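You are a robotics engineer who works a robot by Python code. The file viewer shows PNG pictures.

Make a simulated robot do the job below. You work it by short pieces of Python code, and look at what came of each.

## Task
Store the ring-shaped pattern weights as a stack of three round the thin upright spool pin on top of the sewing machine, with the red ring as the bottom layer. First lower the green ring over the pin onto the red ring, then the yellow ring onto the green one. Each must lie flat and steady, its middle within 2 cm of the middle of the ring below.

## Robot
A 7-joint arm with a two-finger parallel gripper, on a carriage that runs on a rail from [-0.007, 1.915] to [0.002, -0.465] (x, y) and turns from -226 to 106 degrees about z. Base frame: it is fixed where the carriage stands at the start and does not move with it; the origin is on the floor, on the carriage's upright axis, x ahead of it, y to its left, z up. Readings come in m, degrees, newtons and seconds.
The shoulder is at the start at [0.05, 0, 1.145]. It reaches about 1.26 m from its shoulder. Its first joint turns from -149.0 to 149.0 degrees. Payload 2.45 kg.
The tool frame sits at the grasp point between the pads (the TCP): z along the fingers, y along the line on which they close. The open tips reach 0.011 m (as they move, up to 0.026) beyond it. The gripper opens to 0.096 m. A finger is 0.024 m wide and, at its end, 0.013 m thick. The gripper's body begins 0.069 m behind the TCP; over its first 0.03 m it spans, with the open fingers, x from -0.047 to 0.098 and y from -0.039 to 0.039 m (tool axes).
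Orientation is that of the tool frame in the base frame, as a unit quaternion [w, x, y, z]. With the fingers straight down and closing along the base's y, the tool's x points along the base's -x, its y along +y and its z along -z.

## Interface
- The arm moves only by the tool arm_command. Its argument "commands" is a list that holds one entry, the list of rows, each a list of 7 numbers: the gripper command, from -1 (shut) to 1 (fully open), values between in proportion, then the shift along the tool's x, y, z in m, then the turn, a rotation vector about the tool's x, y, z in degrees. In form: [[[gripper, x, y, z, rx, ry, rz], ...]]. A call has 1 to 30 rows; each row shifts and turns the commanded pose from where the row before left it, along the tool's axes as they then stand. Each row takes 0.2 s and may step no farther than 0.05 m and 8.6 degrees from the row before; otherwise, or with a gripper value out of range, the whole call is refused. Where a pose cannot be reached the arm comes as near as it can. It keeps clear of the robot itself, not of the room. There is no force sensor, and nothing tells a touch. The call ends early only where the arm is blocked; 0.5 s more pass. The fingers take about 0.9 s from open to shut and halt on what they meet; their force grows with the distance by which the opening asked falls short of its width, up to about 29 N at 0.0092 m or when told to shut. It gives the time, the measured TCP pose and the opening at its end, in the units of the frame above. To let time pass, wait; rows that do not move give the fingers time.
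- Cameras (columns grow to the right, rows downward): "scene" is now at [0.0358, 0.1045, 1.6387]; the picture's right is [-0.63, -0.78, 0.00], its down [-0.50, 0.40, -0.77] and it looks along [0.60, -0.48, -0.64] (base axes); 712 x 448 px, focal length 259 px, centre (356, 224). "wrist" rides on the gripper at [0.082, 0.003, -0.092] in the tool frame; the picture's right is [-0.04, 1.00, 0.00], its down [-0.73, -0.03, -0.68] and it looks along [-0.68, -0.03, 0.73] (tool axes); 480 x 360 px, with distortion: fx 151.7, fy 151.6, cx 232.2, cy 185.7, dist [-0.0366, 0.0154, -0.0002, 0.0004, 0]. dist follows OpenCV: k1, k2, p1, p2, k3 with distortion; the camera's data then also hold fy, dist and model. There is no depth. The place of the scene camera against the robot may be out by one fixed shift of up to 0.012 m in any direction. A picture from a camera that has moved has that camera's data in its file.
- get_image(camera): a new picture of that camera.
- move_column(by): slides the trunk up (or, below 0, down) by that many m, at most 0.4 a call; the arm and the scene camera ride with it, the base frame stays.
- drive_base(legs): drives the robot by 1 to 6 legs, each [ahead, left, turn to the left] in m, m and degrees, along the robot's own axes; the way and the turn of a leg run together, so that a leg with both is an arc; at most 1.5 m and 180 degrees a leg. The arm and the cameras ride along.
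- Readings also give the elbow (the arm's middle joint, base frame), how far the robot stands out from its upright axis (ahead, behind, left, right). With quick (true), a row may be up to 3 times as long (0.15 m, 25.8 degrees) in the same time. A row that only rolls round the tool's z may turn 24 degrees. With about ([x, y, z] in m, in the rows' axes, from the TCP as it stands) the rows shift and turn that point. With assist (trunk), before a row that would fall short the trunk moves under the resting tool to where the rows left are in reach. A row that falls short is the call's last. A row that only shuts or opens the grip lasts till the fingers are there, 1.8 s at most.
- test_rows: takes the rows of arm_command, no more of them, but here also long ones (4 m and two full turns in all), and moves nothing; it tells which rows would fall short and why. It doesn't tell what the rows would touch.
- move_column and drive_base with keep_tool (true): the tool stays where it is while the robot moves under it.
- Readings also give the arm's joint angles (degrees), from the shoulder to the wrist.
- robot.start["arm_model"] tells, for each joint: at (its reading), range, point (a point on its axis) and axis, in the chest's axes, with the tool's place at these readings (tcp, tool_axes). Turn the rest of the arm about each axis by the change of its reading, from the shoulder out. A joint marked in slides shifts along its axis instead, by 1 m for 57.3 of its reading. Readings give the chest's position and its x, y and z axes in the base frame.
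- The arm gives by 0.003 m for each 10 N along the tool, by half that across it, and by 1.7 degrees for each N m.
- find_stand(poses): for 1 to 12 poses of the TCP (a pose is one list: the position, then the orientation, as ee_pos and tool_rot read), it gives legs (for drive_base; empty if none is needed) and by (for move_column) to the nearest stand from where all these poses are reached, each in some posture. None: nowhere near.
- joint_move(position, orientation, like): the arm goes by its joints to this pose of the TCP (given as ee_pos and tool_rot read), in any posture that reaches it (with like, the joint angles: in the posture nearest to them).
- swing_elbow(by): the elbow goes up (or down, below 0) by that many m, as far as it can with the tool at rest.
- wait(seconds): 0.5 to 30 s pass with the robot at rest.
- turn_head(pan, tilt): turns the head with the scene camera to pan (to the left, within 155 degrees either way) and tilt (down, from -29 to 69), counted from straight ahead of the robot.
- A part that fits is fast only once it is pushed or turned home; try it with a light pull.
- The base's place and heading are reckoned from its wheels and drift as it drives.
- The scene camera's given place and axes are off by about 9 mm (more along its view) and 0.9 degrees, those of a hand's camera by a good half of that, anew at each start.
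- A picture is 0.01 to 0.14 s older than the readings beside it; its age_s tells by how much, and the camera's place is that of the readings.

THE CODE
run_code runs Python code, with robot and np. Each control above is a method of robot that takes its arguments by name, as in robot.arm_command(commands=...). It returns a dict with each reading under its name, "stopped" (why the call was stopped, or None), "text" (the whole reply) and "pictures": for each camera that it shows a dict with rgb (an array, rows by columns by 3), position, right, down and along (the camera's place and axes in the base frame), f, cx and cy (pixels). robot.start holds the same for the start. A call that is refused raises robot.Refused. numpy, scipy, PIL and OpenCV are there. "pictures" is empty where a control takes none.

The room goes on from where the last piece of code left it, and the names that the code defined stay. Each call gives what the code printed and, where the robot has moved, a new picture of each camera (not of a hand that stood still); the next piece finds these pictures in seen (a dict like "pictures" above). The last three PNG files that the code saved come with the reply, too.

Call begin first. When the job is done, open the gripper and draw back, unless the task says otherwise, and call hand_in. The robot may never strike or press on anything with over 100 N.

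Request:
begin()

```text
The code runs in /workdir/runs/start0.
time_s: 0.0
ee_pos: [0.2978, -0.661, 1.2631]
tool_rot: [0.002, 0.0, 1.0, -0.003]
width: 0.0958
joint angles: [69.4, 115.4, 9.2, 9.2, 0.0, -115.2, -69.4]
elbow: [0.2673, -0.575, 1.4365]
trunk travel left (down, up): [-0.65, 0.06]
robot x, y, heading: [-0.0052, 0.0007, 0.0]
stands out: [0.345, 0.219, 2.125, 0.73]
chest position: [0.0001, 0.001, 1.1457]
chest axes: [[1.0, 0.0, 0.0], [0.0, 1.0, 0.0], [0.0, 0.0, 1.0]]
head pan, tilt: [-39.0, 40.0]
at 0 s; pictures: scene, wrist
```

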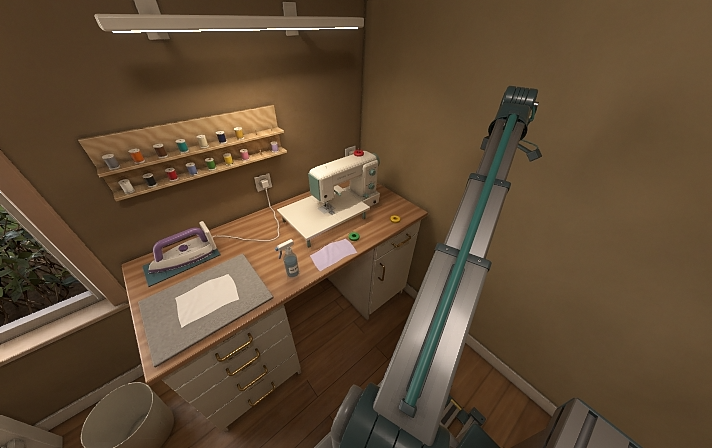

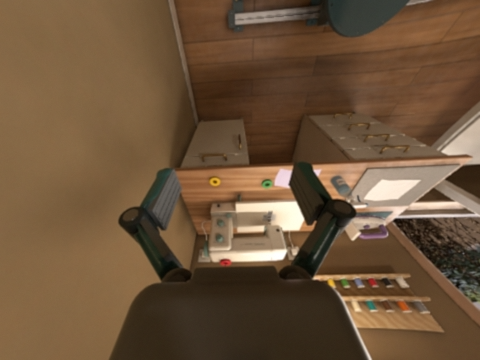

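```python
import pprint
s=robot.start
for k,v in s.items():
    if k!='pictures': print(k, v)
for k,p in s['pictures'].items():
    print(k,{a:b for a,b in p.items() if a!='rgb'})
from PIL import Image
import cv2
def crop(rgb,x0,y0,x1,y1,sc,name):
    im=Image.fromarray(rgb).crop((x0,y0,x1,y1)).resize(((x1-x0)*sc,(y1-y0)*sc),Image.BICUBIC); im.save(name)
crop(s['pictures']['scene']['rgb'],260,130,440,290,6,'a.png')
crop(s['pictures']['wrist']['rgb'],170,150,330,290,6,'b.png')
```

```text
stopped None
text time_s: 0.0
ee_pos: [0.2978, -0.661, 1.2631]
tool_rot: [0.002, 0.0, 1.0, -0.003]
width: 0.0958
joint angles: [69.4, 115.4, 9.2, 9.2, 0.0, -115.2, -69.4]
elbow: [0.2673, -0.575, 1.4365]
trunk travel left (down, up): [-0.65, 0.06]
robot x, y, heading: [-0.0052, 0.0007, 0.0]
stands out: [0.345, 0.219, 2.125, 0.73]
chest position: [0.0001, 0.001, 1.1457]
chest axes: [[1.0, 0.0, 0.0], [0.0, 1.0, 0.0], [0.0, 0.0, 1.0]]
head pan, tilt: [-39.0, 40.0]
time_s 0.0
ee_pos [0.2978, -0.661, 1.2631]
tool_rot [0.002, 0.0, 1.0, -0.003]
width 0.0958
joint angles [69.4, 115.4, 9.2, 9.2, 0.0, -115.2, -69.4]
elbow [0.2673, -0.575, 1.4365]
trunk travel left (down, up) [-0.65, 0.06]
robot x, y, heading [-0.0052, 0.0007, 0.0]
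stands out [0.345, 0.219, 2.125, 0.73]
chest position [0.0001, 0.001, 1.1457]
chest axes [[1.0, 0.0, 0.0], [0.0, 1.0, 0.0], [0.0, 0.0, 1.0]]
head pan, tilt [-39.0, 40.0]
arm_model {'at': [69.44, 115.45, 9.17, 9.17, 0.0, -115.16, -69.44], 'range': [[-147.0, 147.0], [38.0, 138.0], [0.0, 17.0], [0.0, 17.0], [-164.0, 164.0], [-115.0, 115.0], [-172.0, 172.0]], 'point': [[0.05, 0.0, -0.13], [0.05, 0.0, 0.0], [0.2086, -0.4228, 0.2149], [0.2657, -0.5751, 0.2923], [0.2657, -0.5751, 0.2923], [0.2975, -0.6596, 0.3352], [0.2976, -0.6599, 0.2702]], 'axis': [[0.0, 0.0, -1.0], [-0.9363, -0.3513, 0.0], [0.3172, -0.8454, 0.4297], [0.3172, -0.8454, 0.4297], [0.3172, -0.8454, 0.4297], [-0.9363, -0.3512, 0.0001], [0.0017, -0.0047, -1.0]], 'slides': [False, False, True, True, False, False, False], 'tcp': [0.2978, -0.6606, 0.1186], 'tool_axes': [[-1.0, 0.0, -0.0017], [0.0, 1.0, -0.0047], [0.0017, -0.0047, -1.0]]}
scene {'position': array([0.0358, 0.1045, 1.6387]), 'right': array([-0.6298, -0.7767,  0.    ]), 'down': array([-0.4991,  0.4047, -0.7663]), 'along': array([ 0.5952, -0.4826, -0.6425]), 'f': 259.3, 'cx': 356.0, 'cy': 224.0, 'age_s': 0.033}
wrist {'position': array([ 0.2153, -0.6581,  1.356 ]), 'right': array([ 0.04  ,  0.9992, -0.0058]), 'down': array([ 0.7324, -0.0254,  0.6804]), 'along': array([ 0.6796, -0.0314, -0.7328]), 'f': 151.7, 'cx': 232.2, 'cy': 185.7, 'fy': 151.6, 'dist': array([-0.0366,  0.0154, -0.0002,  0.0004,  0.    ]), 'model': 'radial', 'age_s': 0.012}
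at 0 s; pictures: a.png, b.png
```

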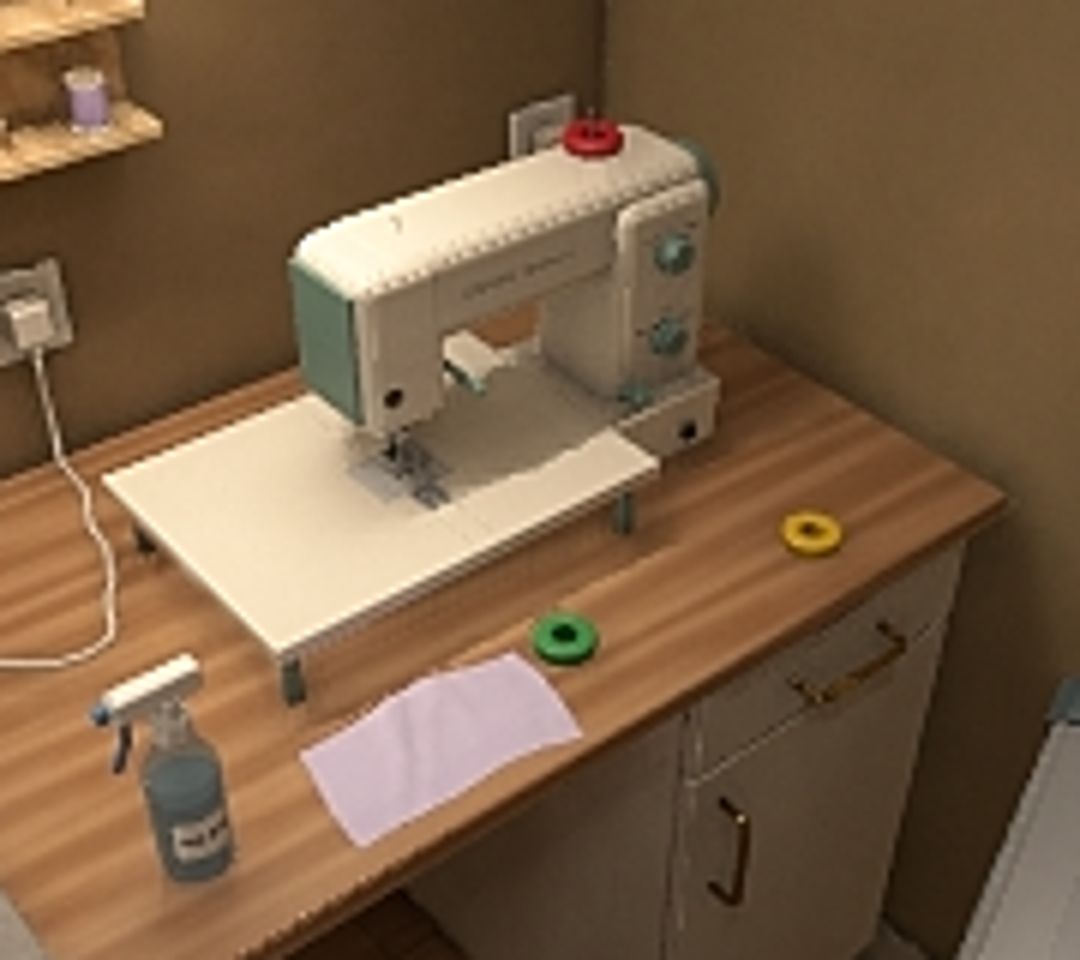

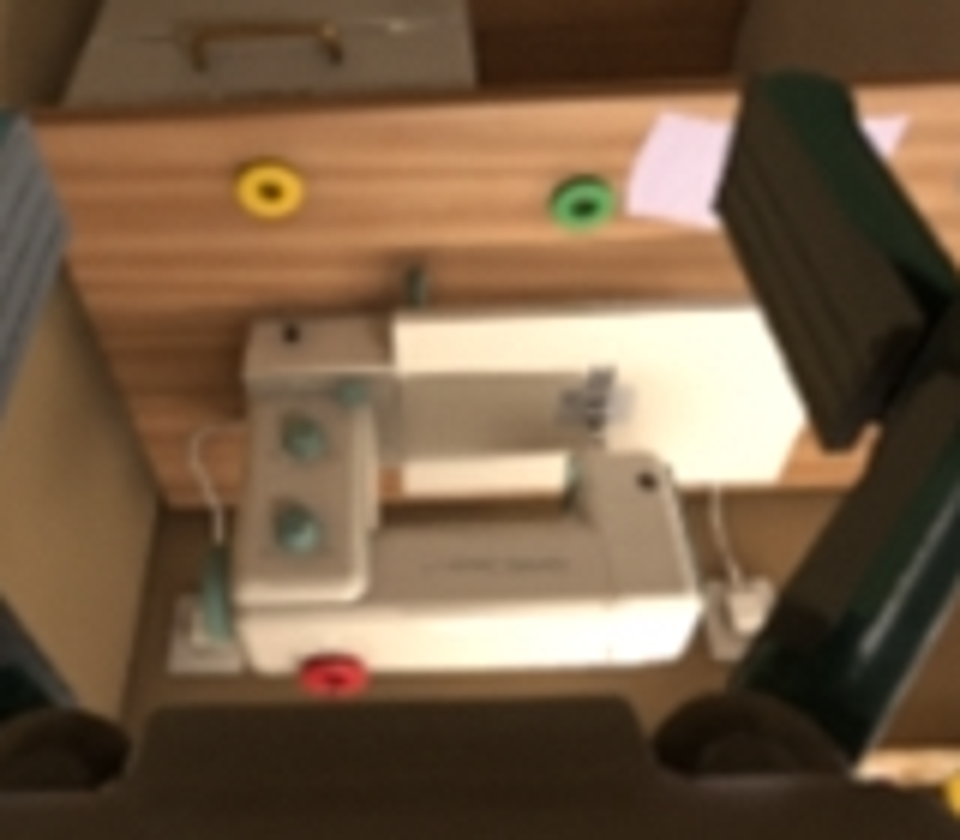

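```python
from scipy.spatial.transform import Rotation as Rot
def ray(p,u,v):
    if 'dist' in p:
        K=np.array([[p['f'],0,p['cx']],[0,p['fy'],p['cy']],[0,0,1]])
        x,y=cv2.undistortPointsIter(np.array([[[u,v]]],float),K,np.array(p['dist']),None,None,(3,100,1e-10))[0,0]
    else:
        x,y=(u-p['cx'])/p['f'],(v-p['cy'])/p['f']
    d=np.array(p['right'])*x+np.array(p['down'])*y+np.array(p['along'])
    return np.array(p['position'],float),d/np.linalg.norm(d)
def proj(p,P):
    P=np.atleast_2d(P)-np.array(p['position'])
    c=np.stack([P@p['right'],P@p['down'],P@p['along']],1)
    x,y=c[:,0]/c[:,2],c[:,1]/c[:,2]
    if 'dist' in p:
        k1,k2,p1,p2,k3=p['dist']; r2=x*x+y*y; q=1+k1*r2+k2*r2**2+k3*r2**3
        x,y=x*q+2*p1*x*y+p2*(r2+2*x*x),y*q+p1*(r2+2*y*y)+2*p2*x*y
        return np.stack([x*p['f']+p['cx'],y*p['fy']+p['cy']],1)
    return np.stack([x*p['f']+p['cx'],y*p['f']+p['cy']],1)
def tri(rays):
    A=np.zeros((3,3));b=np.zeros(3)
    for o,d in rays:
        M=np.eye(3)-np.outer(d,d);A+=M;b+=M@o
    P=np.linalg.solve(A,b)
    return P,[round(float(np.linalg.norm(np.cross(P-o,d))),4) for o,d in rays]
def onz(p,u,v,z):
    o,d=ray(p,u,v); return o+d*(z-o[2])/d[2]
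S,W=s['pictures']['scene'],s['pictures']['wrist']
for n,a,b in [('red',(358.2,152.5),(225.3,262)),('green',(353.7,235.7),(266.5,183.2)),('yel',(394.7,218.3),(214.5,180.8))]:
    print(n,tri([ray(S,*a),ray(W,*b)]))
for n,a in [('corner',(427,212)),('frontleft',(147,383)),('backleft',(122,265)),('backright',(382,186))]:
    print(n,onz(S,*a,0.75))
```

```text
red (array([ 1.04408649, -0.72826388,  1.04588238]), [0.0044, 0.0044])
green (array([ 0.78715855, -0.49583628,  0.74220035]), [0.0109, 0.0109])
yel (array([ 0.77898554, -0.78442093,  0.71684562]), [0.0089, 0.0089])
corner [ 0.68852217 -0.94079419  0.75      ]
frontleft [0.67236253 0.4173466  0.75      ]
backleft [1.29801932 0.43302933 0.75      ]
backright [ 1.05019914 -0.93436358  0.75      ]
at 0 s; pictures: none, as the robot has not moved
```

```python
last=dict(s)
def R_of(q): return Rot.from_quat([q[1],q[2],q[3],q[0]])
def q_of(R):
    x,y,z,w=R.as_quat(); return [w,x,y,z]
RD=Rot.from_matrix(np.diag([-1.,1,-1]))
G=[1.0]
def upd(r):
    global last
    last=r
    print('t',r['time_s'],'pos',r['ee_pos'],'rot',r['tool_rot'],'w',r['width'],'J',r['joint angles'],'stopped',r['stopped'])
    return r
def rows_to(pos,R=None,g=None,step=0.04,astep=7,p0=None,R0=None):
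    p0=np.array(last['ee_pos']) if p0 is None else np.array(p0); R0=R_of(last['tool_rot']) if R0 is None else R0
    R=R0 if R is None else R
    g=G[0] if g is None else g
    pos=np.array(pos,float)
    rv=(R0.inv()*R).as_rotvec()
    n=int(max(1,np.ceil(np.linalg.norm(pos-p0)/step),np.ceil(np.degrees(np.linalg.norm(rv))/astep)))
    rows=[]
    for i in range(n):
        Ri=R0*Rot.from_rotvec(rv*i/n)
        d=Ri.inv().apply((pos-p0)/n)
        rows.append([float(g),*map(float,d),*map(float,np.degrees(rv/n))])
    return rows
def goto(pos,R=None,g=None,step=0.04,astep=7,**kw):
    if g is not None: G[0]=g
    rows=rows_to(pos,R,g,step,astep)
    for i in range(0,len(rows),30):
        r=upd(robot.arm_command(commands=[rows[i:i+30]],**kw))
        if r['stopped']: print(r['text']); break
    return r
print(robot.find_stand(poses=[[1.044,-0.728,1.13,0,0,1,0],[1.044,-0.728,1.06,0,0,1,0],[0.787,-0.496,0.74,0,0,1,0],[0.78,-0.784,0.74,0,0,1,0]])['text'])
print(robot.test_rows(commands=[rows_to([0.6,-0.45,1.2],RD)])['text'])
r=goto([0.6,-0.45,1.2],RD)
print(r['text'])
```

```text
legs: None
by: None
every row is in reach
t 2.6 pos [0.5972, -0.4496, 1.199] rot [0.001, 0.0, 1.0, -0.003] w 0.0958 J [39.4, 111.0, 8.6, 8.6, -0.3, -110.8, -39.4] stopped None
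time_s: 2.6
ee_pos: [0.5972, -0.4496, 1.199]
tool_rot: [0.001, 0.0, 1.0, -0.003]
width: 0.0958
joint angles: [39.4, 111.0, 8.6, 8.6, -0.3, -110.8, -39.4]
elbow: [0.5268, -0.3903, 1.3803]
joints allow a turn about the tool's z of: [210.0, -130.0]
trunk travel left (down, up): [-0.65, 0.06]
robot x, y, heading: [-0.0052, 0.0007, 0.0]
stands out: [0.65, 0.219, 2.125, 0.676]
chest position: [0.0, 0.001, 1.1457]
chest axes: [[1.0, -0.0001, 0.0001], [0.0001, 1.0, 0.0], [-0.0001, 0.0, 1.0]]
head pan, tilt: [-39.0, 40.0]
at 3 s; pictures: scene, wrist
```

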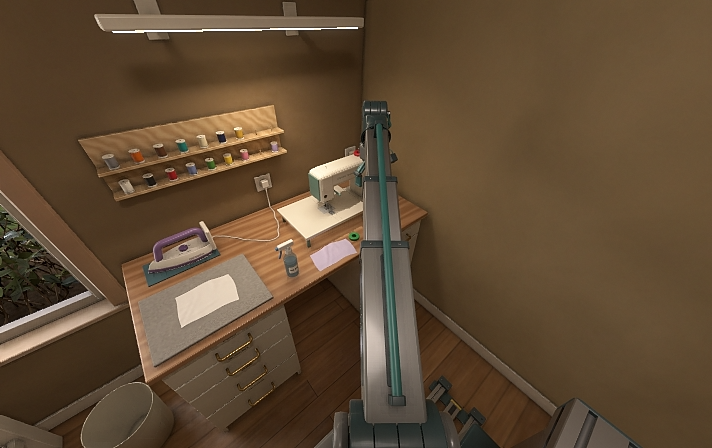

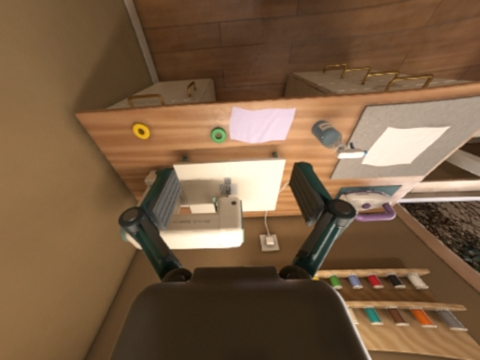

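```python
W1=seen['wrist'];S1=seen['scene']
for P in [[1.044,-0.728,1.13,0,0,1,0],[1.044,-0.728,1.06,0,0,1,0],[0.787,-0.496,0.74,0,0,1,0],[0.78,-0.784,0.74,0,0,1,0]]:
    print(P,robot.find_stand(poses=[P])['text'])
r=upd(robot.drive_base(legs=[[0,-0.45,0]],keep_tool=True))
print(r['text'])
```

```text
[1.044, -0.728, 1.13, 0, 0, 1, 0] legs: None
by: None
[1.044, -0.728, 1.06, 0, 0, 1, 0] legs: None
by: None
[0.787, -0.496, 0.74, 0, 0, 1, 0] legs: [[0.0006, -0.1515, 0.0]]
by: 0.0
[0.78, -0.784, 0.74, 0, 0, 1, 0] legs: [[0.0017, -0.4462, 0.0]]
by: 0.0
t 8.5 pos [0.5982, -0.4516, 1.2002] rot [-0.002, 0.0, 1.0, 0.0] w 0.0958 J [18.7, 115.1, 5.1, 5.1, -0.1, -115.5, -18.7] stopped None
time_s: 8.5
ee_pos: [0.5982, -0.4516, 1.2002]
tool_rot: [-0.002, 0.0, 1.0, 0.0]
width: 0.0958
joint angles: [18.7, 115.1, 5.1, 5.1, -0.1, -115.5, -18.7]
elbow: [0.5143, -0.421, 1.3716]
trunk travel left (down, up): [-0.65, 0.06]
robot x, y, heading: [0.0076, -0.2651, 0.2]
stands out: [0.646, 0.219, 2.39, 0.411]
chest position: [0.0008, -0.2656, 1.1443]
chest axes: [[1.0, 0.0, 0.0], [0.0, 1.0, 0.0004], [0.0, -0.0004, 1.0]]
head pan, tilt: [-39.0, 40.0]
cut short: leg 1
at 9 s; pictures: scene, wrist
```

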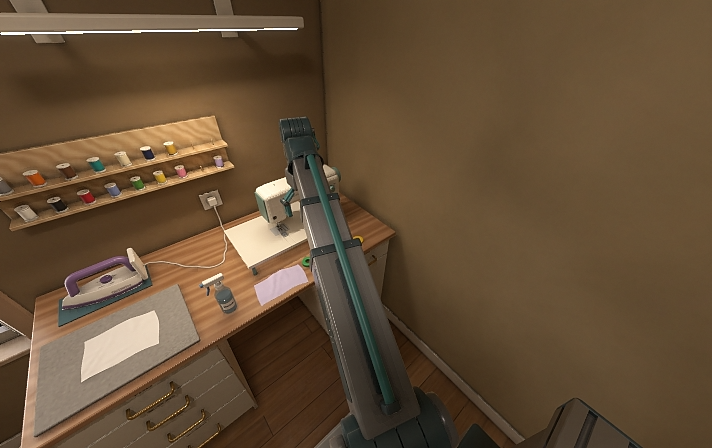

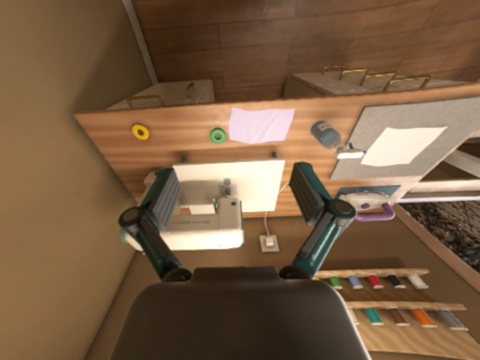

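```python
r=goto([0.70,-0.55,1.16],RD)
r=upd(robot.drive_base(legs=[[0,-0.195,0]],keep_tool=True))
print(r['text'])
print(robot.turn_head(pan=-20,tilt=38)['text'])
```

```text
t 10.1 pos [0.6972, -0.5499, 1.1597] rot [-0.001, 0.0, 1.0, -0.001] w 0.0958 J [23.8, 108.2, 8.1, 8.1, -0.1, -108.3, -23.8] stopped None
t 14.5 pos [0.6978, -0.5459, 1.1604] rot [-0.001, 0.0, 1.0, -0.001] w 0.0958 J [7.9, 109.6, 6.7, 6.7, -0.1, -109.7, -8.0] stopped None
time_s: 14.5
ee_pos: [0.6978, -0.5459, 1.1604]
tool_rot: [-0.001, 0.0, 1.0, -0.001]
width: 0.0958
joint angles: [7.9, 109.6, 6.7, 6.7, -0.1, -109.7, -8.0]
elbow: [0.6056, -0.5322, 1.3416]
trunk travel left (down, up): [-0.65, 0.06]
robot x, y, heading: [0.0014, -0.456, -0.0]
stands out: [0.743, 0.219, 2.581, 0.22]
chest position: [0.0019, -0.4561, 1.1442]
chest axes: [[1.0, 0.0001, 0.0], [-0.0001, 1.0, 0.0], [0.0, 0.0, 1.0]]
head pan, tilt: [-39.0, 40.0]
time_s: 15.7
ee_pos: [0.6978, -0.5459, 1.1605]
tool_rot: [-0.001, 0.0, 1.0, -0.001]
width: 0.0958
joint angles: [7.9, 109.6, 6.7, 6.7, -0.1, -109.7, -7.9]
elbow: [0.6056, -0.5322, 1.3416]
trunk travel left (down, up): [-0.65, 0.06]
robot x, y, heading: [0.0014, -0.456, -0.0]
stands out: [0.743, 0.219, 2.581, 0.22]
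chest position: [0.0019, -0.4562, 1.1442]
chest axes: [[1.0, 0.0001, 0.0], [-0.0001, 1.0, 0.0], [0.0, 0.0, 1.0]]
head pan, tilt: [-19.9, 38.1]
at 16 s; pictures: scene, wrist
```

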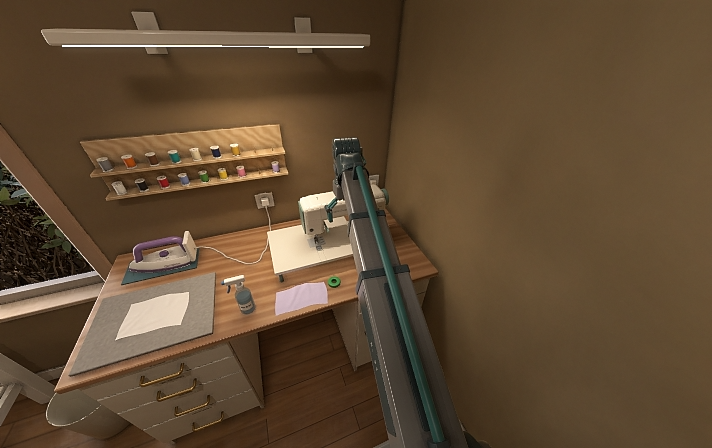

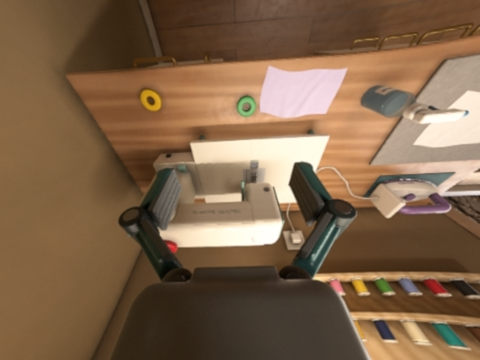

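```python
W2=seen['wrist'];S2=seen['scene']
for P in [[1.044,-0.728,1.14],[1.044,-0.728,1.06],[1.06,-0.74,1.14],[0.787,-0.496,0.735],[0.78,-0.784,0.735]]:
    print(P,robot.test_rows(commands=[rows_to(P,RD)])['text'])
r=goto([0.92,-0.72,1.19],RD)
W3=robot.get_image(camera='wrist')['pictures']['wrist']
crop(W3['rgb'],150,120,330,280,6,'a.png')
```

```text
[1.044, -0.728, 1.14] every row is in reach
[1.044, -0.728, 1.06] every row is in reach
[1.06, -0.74, 1.14] would fall short: row 11 (row 11: joint 3, 4 at its end (1 is at the shoulder); short by 0.014 m and 0.0 degrees; no clear posture reaches the last pose from here; it does with the tool turned by [0.0, -30.0, 0.0] degrees about the base axes; with assist the robot looks for a place from which the rows are in reach)
[0.787, -0.496, 0.735] every row is in reach
[0.78, -0.784, 0.735] every row is in reach
t 18.1 pos [0.9195, -0.7208, 1.1901] rot [-0.001, 0.0, 1.0, -0.001] w 0.0958 J [17.0, 106.1, 13.9, 13.9, -0.1, -106.2, -17.0] stopped None
at 18 s; pictures: scene, wrist, a.png
```

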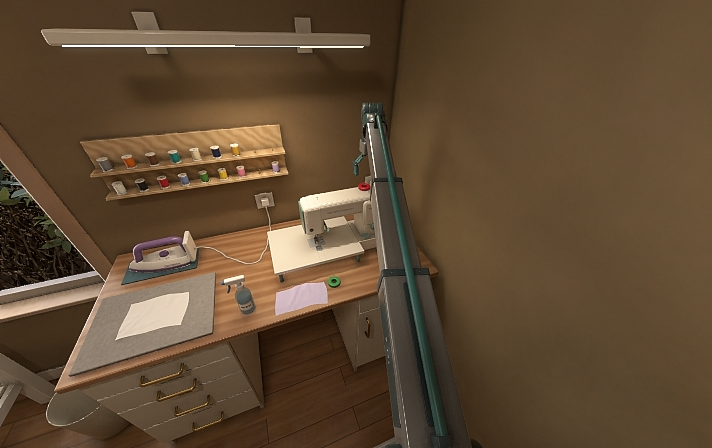

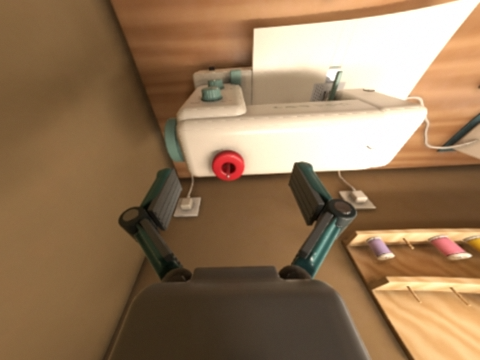

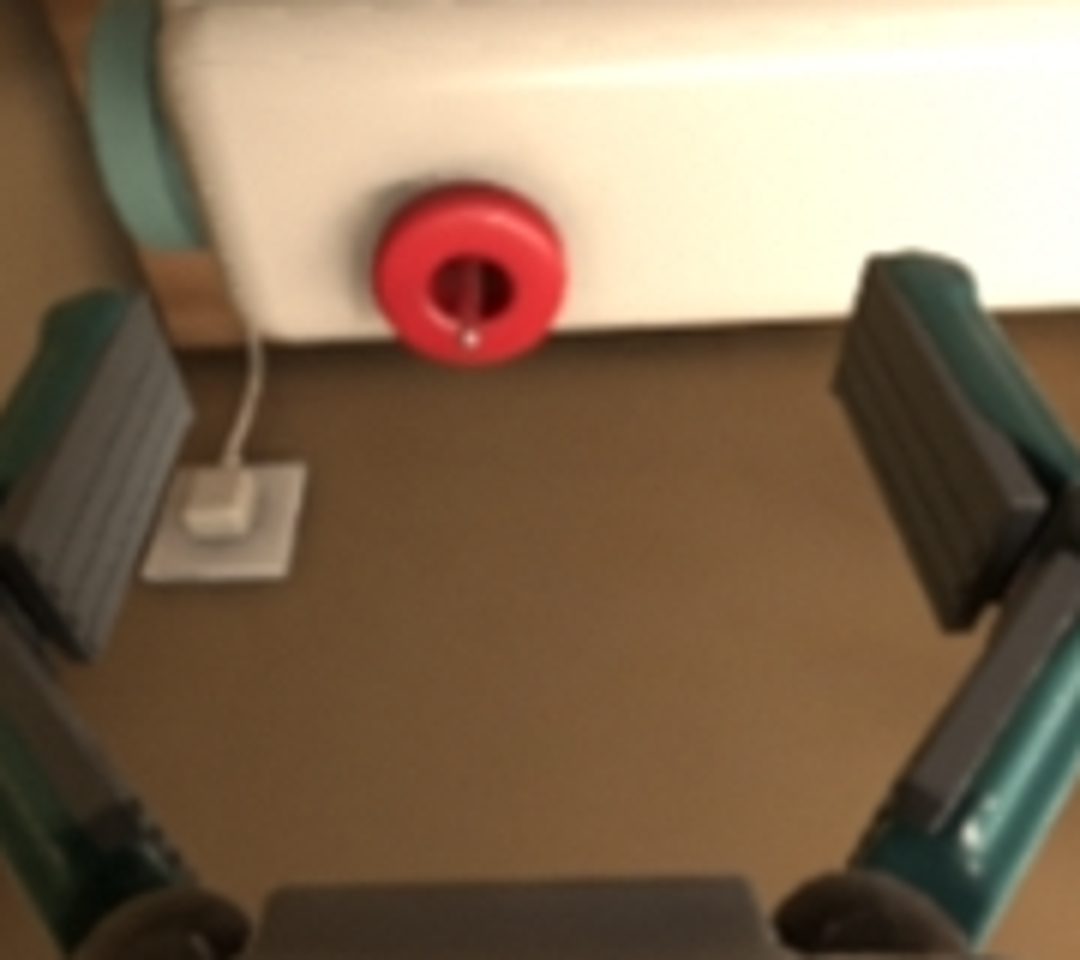

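```python
views={'W3':(W3,dict(last))}
def look(name):
    r=robot.get_image(camera='wrist'); p=r['pictures']['wrist']; views[name]=(p,dict(last)); return p
def cropat(p,P,half=40,sc=8):
    u,v=proj(p,P)[0]; x0,y0=int(round(u))-half,int(round(v))-half
    im=Image.fromarray(p['rgb']).crop((x0,y0,x0+2*half,y0+2*half)).resize((2*half*sc,2*half*sc),Image.BICUBIC)
    return im,(x0,y0,sc)
def montage(ims,name,cols=2):
    w,h=ims[0].size; rows=(len(ims)+cols-1)//cols
    M=Image.new('RGB',(w*cols,h*rows))
    for i,im in enumerate(ims): M.paste(im,((i%cols)*w,(i//cols)*h))
    M.save(name)
goto([1.02,-0.72,1.18],RD); look('A')
goto([0.97,-0.62,1.17],RD); look('B')
goto([0.86,-0.72,1.12],RD); look('C')
ims=[]
for k in ['W3','A','B','C']:
    im,o=cropat(views[k][0],[1.044,-0.728,1.05],32,8); ims.append(im); print(k,o)
montage(ims,'a.png')
```

```text
t 19.2 pos [1.02, -0.7216, 1.1779] rot [-0.002, 0.0, 1.0, -0.001] w 0.0958 J [15.3, 104.0, 16.5, 16.5, -0.2, -104.2, -15.3] stopped None
t 20.3 pos [0.9707, -0.6176, 1.1721] rot [0.005, -0.001, 1.0, 0.001] w 0.0958 J [10.0, 104.6, 14.4, 14.4, 0.3, -104.1, -9.9] stopped None
t 21.6 pos [0.8551, -0.7192, 1.1221] rot [0.001, 0.001, 1.0, 0.001] w 0.0958 J [18.2, 102.9, 11.7, 11.7, 0.1, -102.9, -18.2] stopped None
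W3 (199, 150, 8)
A (198, 108, 8)
B (139, 136, 8)
C (199, 197, 8)
at 22 s; pictures: scene, wrist, a.png
```

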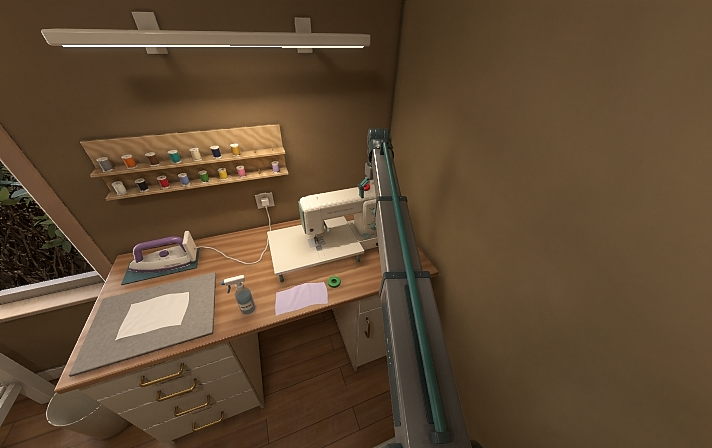

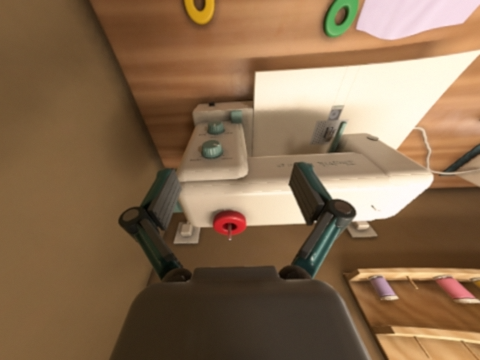

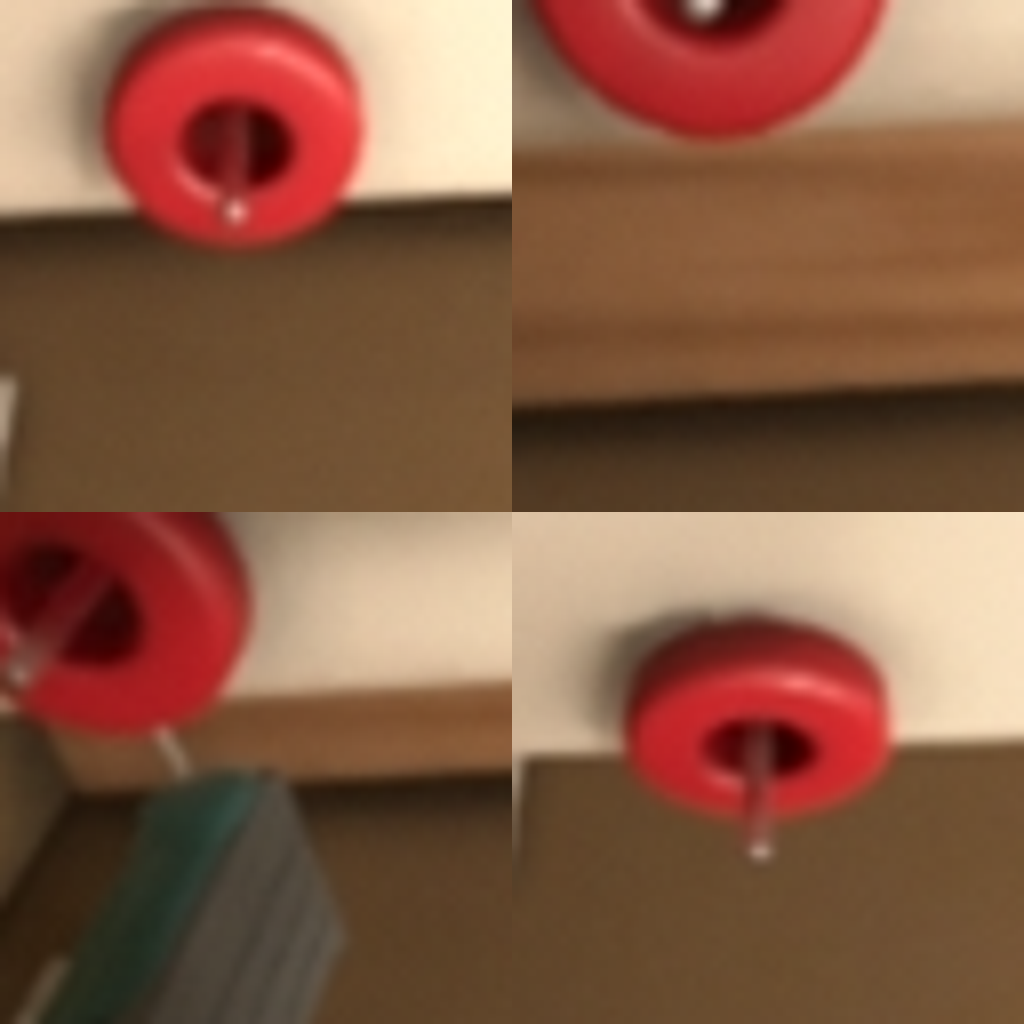

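```python
def px(o,X,Y): return (o[0]+X/o[2]-0.5,o[1]+Y/o[2]-0.5)
O={'W3':(199,150,8),'A':(198,108,8),'B':(139,136,8),'C':(199,197,8)}
tip={'W3':(235,211),'A':(704-512,5),'B':(18,675-512),'C':(761-512,851-512)}
print(tri([ray(views[k][0],*px(O[k],*v)) for k,v in tip.items()]))
hole={'W3':(237,147),'B':(75,606-512),'C':(760-512,750-512)}
P,e=tri([ray(views[k][0],*px(O[k],*v)) for k,v in hole.items()]);print(P,e)
ims=[]
for k in ['W3','A','B','C']:
    im,o=cropat(views[k][0],P,32,8); ims.append(im); print(k,o)
montage(ims,'a.png')
```

```text
(array([ 0.98278097, -0.73010129,  1.10469596]), [0.0004, 0.0022, 0.0008, 0.0027])
[ 0.98295695 -0.72946781  1.08355011] [0.0009, 0.0011, 0.0018]
W3 (197, 136, 8)
A (193, 71, 8)
B (116, 115, 8)
C (196, 195, 8)
at 22 s; pictures: a.png
```

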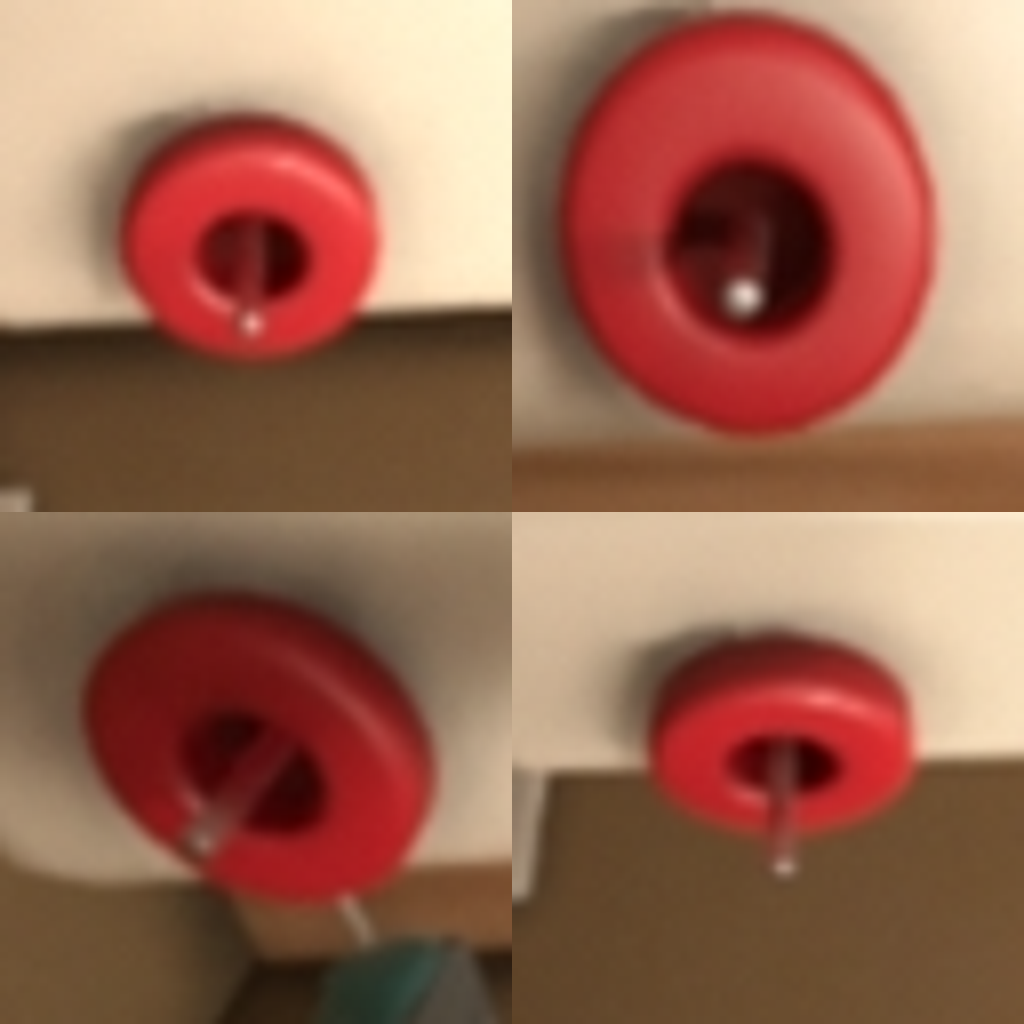

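```python
def mask_col(rgb,col):
    h=cv2.cvtColor(rgb,cv2.COLOR_RGB2HSV).astype(int)
    H,Sa,V=h[...,0],h[...,1],h[...,2]
    if col=='g': return (H>45)&(H<78)&(Sa>90)&(V>40)
    if col=='y': return (H>19)&(H<32)&(Sa>170)&(V>90)
    if col=='r': return ((H<5)|(H>170))&(Sa>150)&(V>40)
def blob(p,col,P,rad=30):
    m=mask_col(p['rgb'],col).astype(np.uint8); u,v=proj(p,P)[0]
    cs,_=cv2.findContours(m,cv2.RETR_EXTERNAL,cv2.CHAIN_APPROX_NONE)
    cs=[c for c in cs if len(c)>12 and np.linalg.norm(c[:,0].mean(0)-[u,v])<rad]
    c=max(cs,key=cv2.contourArea); return cv2.fitEllipse(c)
for col,P in [('g',[0.787,-0.496,0.74]),('y',[0.78,-0.784,0.74])]:
    rs=[]
    for p in [W,W1,W2]:
        e=blob(p,col,P);print(e);rs.append(ray(p,*e[0]))
    print(col,tri(rs))
goto([0.74,-0.62,1.12],RD)
goto([0.72,-0.50,0.95],RD); look('G1')
```

```text
((266.5699157714844, 183.52291870117188), (5.308105945587158, 7.644005298614502), 79.44635772705078)
((217.84906005859375, 134.9748992919922), (12.076716423034668, 12.97442626953125), 147.4291229248047)
((246.41770935058594, 107.59135437011719), (17.081642150878906, 20.527799606323242), 0.13036799430847168)
g (array([ 0.74501399, -0.50854294,  0.7773551 ]), [0.0033, 0.003, 0.0023])
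((214.3516387939453, 181.0331573486328), (6.386892318725586, 8.724602699279785), 95.54580688476562)
((141.0193634033203, 130.56930541992188), (11.767044067382812, 16.401254653930664), 124.3410873413086)
((150.652587890625, 99.45213317871094), (16.182544708251953, 22.177671432495117), 137.4764404296875)
y (array([ 0.71134502, -0.77268717,  0.78655855]), [0.003, 0.0014, 0.0016])
t 22.9 pos [0.7398, -0.6209, 1.1182] rot [-0.003, 0.0, 1.0, 0.0] w 0.0958 J [13.4, 104.9, 7.9, 7.9, -0.1, -105.2, -13.5] stopped None
t 24.7 pos [0.7222, -0.4982, 0.9518] rot [-0.001, 0.001, 1.0, -0.002] w 0.0958 J [3.5, 92.0, 6.1, 6.1, -0.3, -92.0, -3.5] stopped None
at 25 s; pictures: scene, wrist
```

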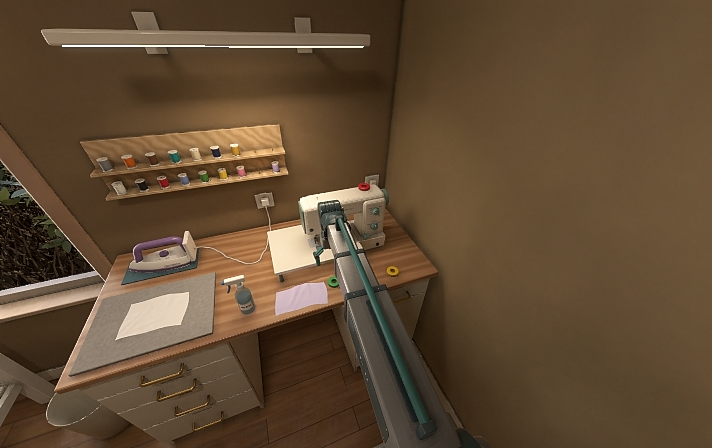

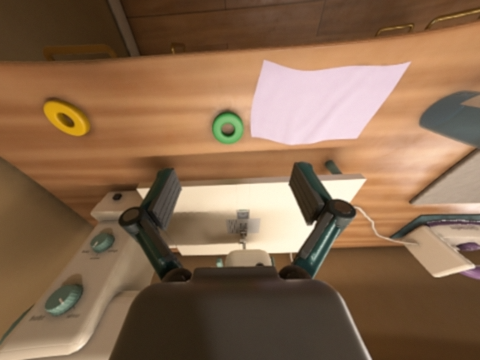

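```python
def RY(a): return Rot.from_euler('z',a,degrees=True)*RD
goto([0.72,-0.52,0.90],RY(60)); look('G2')
goto([0.72,-0.50,0.90],RY(-60)); look('G3')
goto([0.66,-0.508,0.85],RY(0)); look('G4')
goto([0.745,-0.508,0.85],RY(0)); look('G5')
Pg=np.array([0.745,-0.508,0.778])
ims=[]
for k in ['G2','G3','G4','G5']:
    im,o=cropat(views[k][0],Pg,32,8); ims.append(im); print(k,o)
montage(ims,'a.png')
```

```text
t 27.1 pos [0.7217, -0.5223, 0.8991] rot [0.002, -0.502, 0.865, 0.003] w 0.0958 J [5.8, 87.5, 6.1, 6.1, 0.4, -87.4, -66.1] stopped None
t 31.2 pos [0.7215, -0.4987, 0.899] rot [0.003, 0.501, 0.865, -0.002] w 0.0958 J [3.5, 87.5, 6.0, 6.0, -0.4, -87.3, 56.6] stopped None
t 33.5 pos [0.6611, -0.5062, 0.8498] rot [-0.003, -0.002, 1.0, 0.0] w 0.0958 J [4.9, 82.7, 4.5, 4.5, 0.0, -83.0, -5.0] stopped None
t 34.5 pos [0.7442, -0.5082, 0.852] rot [0.001, 0.002, 1.0, -0.002] w 0.0958 J [4.3, 83.7, 6.8, 6.8, -0.1, -83.7, -4.0] stopped None
G2 (193, 110, 8)
G3 (212, 105, 8)
G4 (202, 162, 8)
G5 (202, 111, 8)
at 35 s; pictures: scene, wrist, a.png
```

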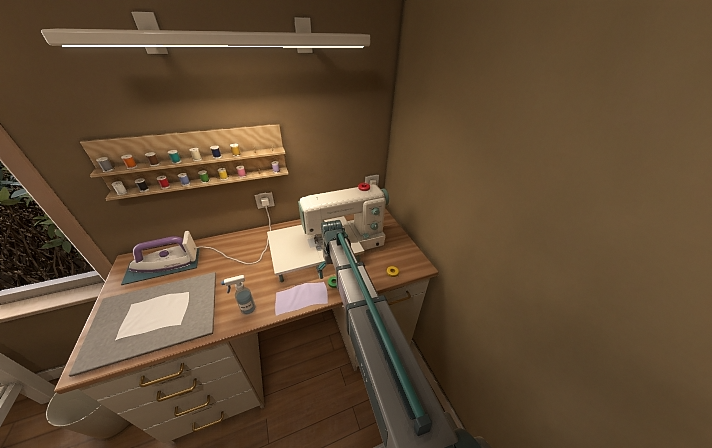

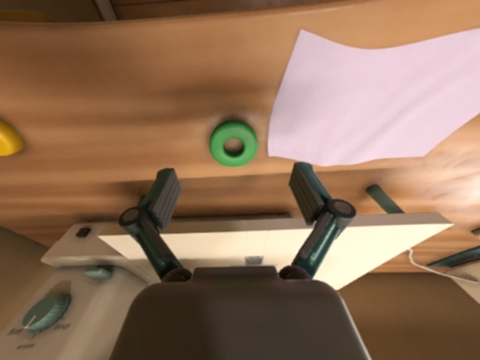

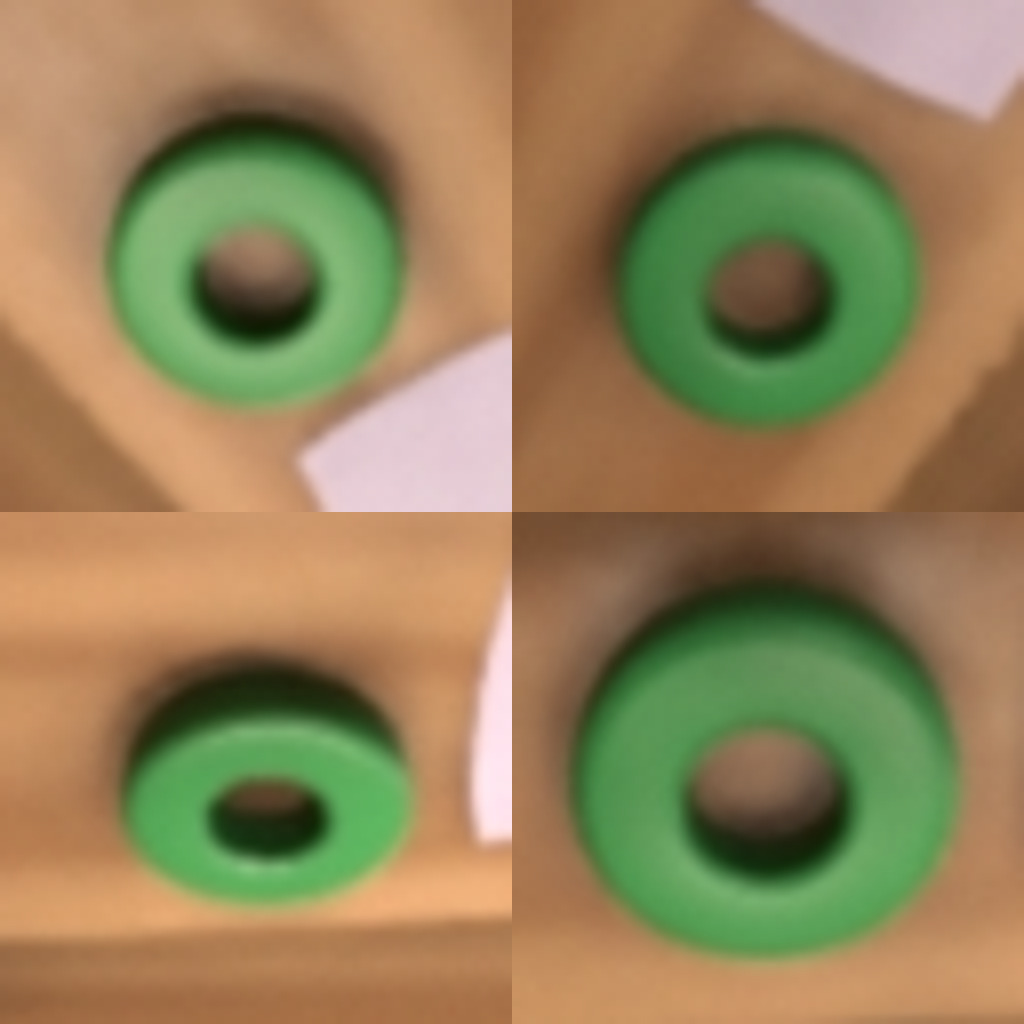

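```python
from scipy.ndimage import map_coordinates
from scipy.optimize import least_squares
def feat(rgb,col):
    a=rgb.astype(float); R_,G_,B_=a[...,0],a[...,1],a[...,2]
    if col=='g': return G_-R_
    if col=='r': return R_-1.3*G_
    if col=='y': return 0.5*(R_+G_)-1.6*B_+1.0*(G_-0.7*R_)
def outline(p,col,P,n=48,rad=30):
    e=blob(p,col,P,rad); F=feat(p['rgb'],col)
    (cx,cy),(a,b),ang=e; ang=np.radians(ang); pts=[]
    for t in np.linspace(0,2*np.pi,n,endpoint=False):
        v=np.array([a/2*np.cos(t)*np.cos(ang)-b/2*np.sin(t)*np.sin(ang),a/2*np.cos(t)*np.sin(ang)+b/2*np.sin(t)*np.cos(ang)])
        L=np.linalg.norm(v); d=v/L
        rr=np.arange(L-4,L+5,0.1)
        f=map_coordinates(F,[cy+rr*d[1],cx+rr*d[0]],order=3)
        g=np.gradient(f); i=np.argmin(g[8:-8])+8
        w=np.clip(-g-0.5*(-g[i]),0,None); w[np.abs(np.arange(len(w))-i)>20]=0
        if -g[i]*10<4: continue
        r0=(w*rr).sum()/w.sum()
        pts.append([cx+r0*d[0],cy+r0*d[1]])
    return np.array(pts)
obs=[]
Pr=np.array([0.983,-0.7295,1.077])
for k in ['G1','G2','G3','G4','G5']: obs.append((k,'g',outline(views[k][0],'g',Pg)))
for k in ['W3','A','B','C']: obs.append((k,'r',outline(views[k][0],'r',Pr)))
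ims=[]
from PIL import ImageDraw
def mark(im,o,pts,c='blue',r=2):
    d=ImageDraw.Draw(im)
    for u,v in pts:
        X,Y=(u-o[0]+.5)*o[2],(v-o[1]+.5)*o[2]; d.ellipse([X-r,Y-r,X+r,Y+r],fill=c)
for k,c,pts in obs:
    im,o=cropat(views[k][0],Pg if c=='g' else Pr,32,5); mark(im,o,pts); ims.append(im)
montage(ims,'a.png',3)
for k in views: 
    p,l=views[k]; Rt=R_of(l['tool_rot']); print(k,np.round(Rt.inv().apply(p['position']-np.array(l['ee_pos'])),4),np.round(Rt.inv().apply(p['along']),4),p['age_s'])
```

```text
W3 [ 0.0807  0.0024 -0.0918] [-0.6793 -0.0249  0.7335] 0.018
A [ 0.0827  0.0022 -0.0928] [-0.679  -0.0272  0.7336] 0.013
B [ 0.0806  0.0018 -0.0918] [-0.6785 -0.0267  0.7341] 0.041
C [ 0.081   0.0039 -0.0926] [-0.6774 -0.0266  0.7351] 0.017
G1 [ 0.083   0.0021 -0.0912] [-0.6813 -0.0269  0.7317] 0.036
G2 [ 0.0825  0.003  -0.0913] [-0.6784 -0.0303  0.734 ] 0.041
G3 [ 0.0812  0.0027 -0.0926] [-0.6786 -0.0262  0.734 ] 0.021
G4 [ 0.0826  0.0013 -0.091 ] [-0.678  -0.0277  0.7344] 0.043
G5 [ 0.0832  0.0022 -0.0914] [-0.6768 -0.0272  0.7357] 0.022
at 35 s; pictures: a.png
```

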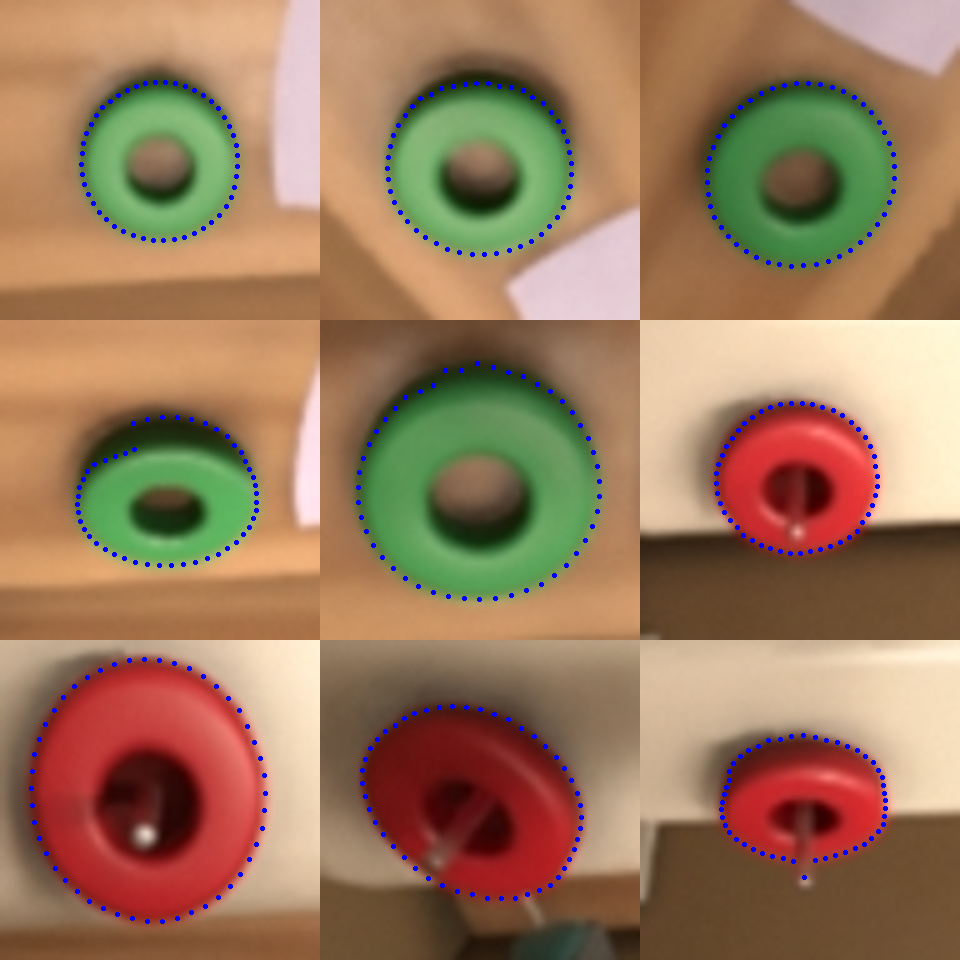

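```python
def look(name):
    r=robot.get_image(camera='wrist'); p=r['pictures']['wrist']; views[name]=(p,{k:v for k,v in r.items() if k!='pictures'}); return p
def corr(p,c):
    M=np.stack([p['right'],p['down'],p['along']],1)
    M=Rot.from_matrix(M).as_matrix()
    q=dict(p); q['position']=np.array(p['position'])+M@c[:3]
    M2=M@Rot.from_rotvec(c[3:6]).as_matrix()
    q['right'],q['down'],q['along']=M2.T; return q
def rays(p,pts):
    K=np.array([[p['f'],0,p['cx']],[0,p['fy'],p['cy']],[0,0,1]])
    xy=cv2.undistortPoints(np.array(pts,float).reshape(-1,1,2),K,np.array(p['dist']))[:,0]
    d=xy[:,:1]*p['right']+xy[:,1:]*p['down']+p['along']
    return np.array(p['position']),d/np.linalg.norm(d,axis=1,keepdims=True)
def sil(o,d,C,R,h,f,n=np.array([0,0,1.])):
    t0=d@(C-o); T=t0[:,None]+np.linspace(-0.035,0.035,141)[None]
    X=o+d[:,None]*T[...,None]-C
    z=X@n; r=np.sqrt(np.maximum((X*X).sum(-1)-z*z,0))
    a=r-(R-f); b=np.abs(z)-(h/2-f)
    sd=np.hypot(np.maximum(a,0),np.maximum(b,0))+np.minimum(np.maximum(a,b),0)-f
    return sd.min(1)/t0*152
def res(x,obs,verbose=False):
    c=x[:6]; out=[]; cen={'g':x[6:9],'r':x[9:12]}; R,h,f=x[12:15]
    for i,(k,col,pts) in enumerate(obs):
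        p=corr(views[k][0],c); p['position']=p['position']+x[15+3*i:18+3*i]
        o,d=rays(p,pts); e=sil(o,d,cen[col],R,h,f); out.append(e/0.5)
        if verbose: print(k,round(np.median(np.abs(e)),2),np.round(x[15+3*i:18+3*i]*1000,1))
    return np.concatenate(out)
def full(x,obs):
    e=res(x,obs); e=np.sign(e)*np.sqrt(np.log1p(e*e))
    return np.concatenate([e,x[:3]/0.003,x[3:6]/np.radians(0.35),x[15:]/0.0005])
x0=np.r_[np.zeros(6),Pg,Pr,0.026,0.014,0.004,np.zeros(3*len(obs))]
sol=least_squares(full,x0,args=(obs,),x_scale=0.001,diff_step=None)
x=sol.x; res(x,obs,True)
sd=np.sqrt(np.diag(np.linalg.inv(sol.jac.T@sol.jac)))
print('cam',np.round(x[:3]*1000,1),np.round(np.degrees(x[3:6]),2),np.round(sd[:3]*1000,1),np.round(np.degrees(sd[3:6]),2));print('g',x[6:9],sd[6:9],'r',x[9:12],sd[9:12],'R,h,f',x[12:15])
CAL=x[:6].copy()
crop(views['G5'][0]['rgb'],110,140,370,290,4,'a.png')
```

```text
G1 0.11 [0.3 0.  0.1]
G2 0.18 [-0.6 -0.1 -0.1]
G3 0.11 [-0.4  0.5 -0.5]
G4 0.1 [ 0.3 -0.   0.5]
G5 0.17 [ 0.4 -0.4  0. ]
W3 0.11 [-0.7  0.1 -0.3]
A 0.1 [ 0.4  0.7 -0.2]
B 0.07 [0.1 0.  0.2]
C 0.13 [ 0.2 -0.8  0.3]
Traceback (most recent call last):
  File "code12", line 35, in <module>
    sd=np.sqrt(np.diag(np.linalg.inv(sol.jac.T@sol.jac)))
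                       ~~~~~~~~~~~~~^^^^^^^^^^^^^^^^^^^
numpy.linalg.LinAlgError: Singular matrix
at 35 s; pictures: none, as the robot has not moved
```

```python
sd=np.sqrt(np.diag(np.linalg.pinv(sol.jac.T@sol.jac)))
print('cam',np.round(x[:3]*1000,1),np.round(np.degrees(x[3:6]),2),np.round(sd[:3]*1000,1),np.round(np.degrees(sd[3:6]),2));print('g',x[6:9],sd[6:9],'r',x[9:12],sd[9:12],'R,h,f',x[12:15])
CAL=x[:6].copy()
crop(views['G5'][0]['rgb'],110,140,370,290,4,'a.png')
```

```text
cam [-0.9  0.6  0.1] [ 0.03 -0.19  0.92] [0.8 1.9 2.2] [0.2  0.19 0.15]
g [ 0.7439646  -0.50921349  0.78718247] [0.00040361 0.00044503 0.00299637] r [ 0.98246138 -0.73176737  1.07791413] [0.00059147 0.00052729 0.00297269] R,h,f [ 0.02599465  0.0105139  -0.02111813]
at 35 s; pictures: a.png
```

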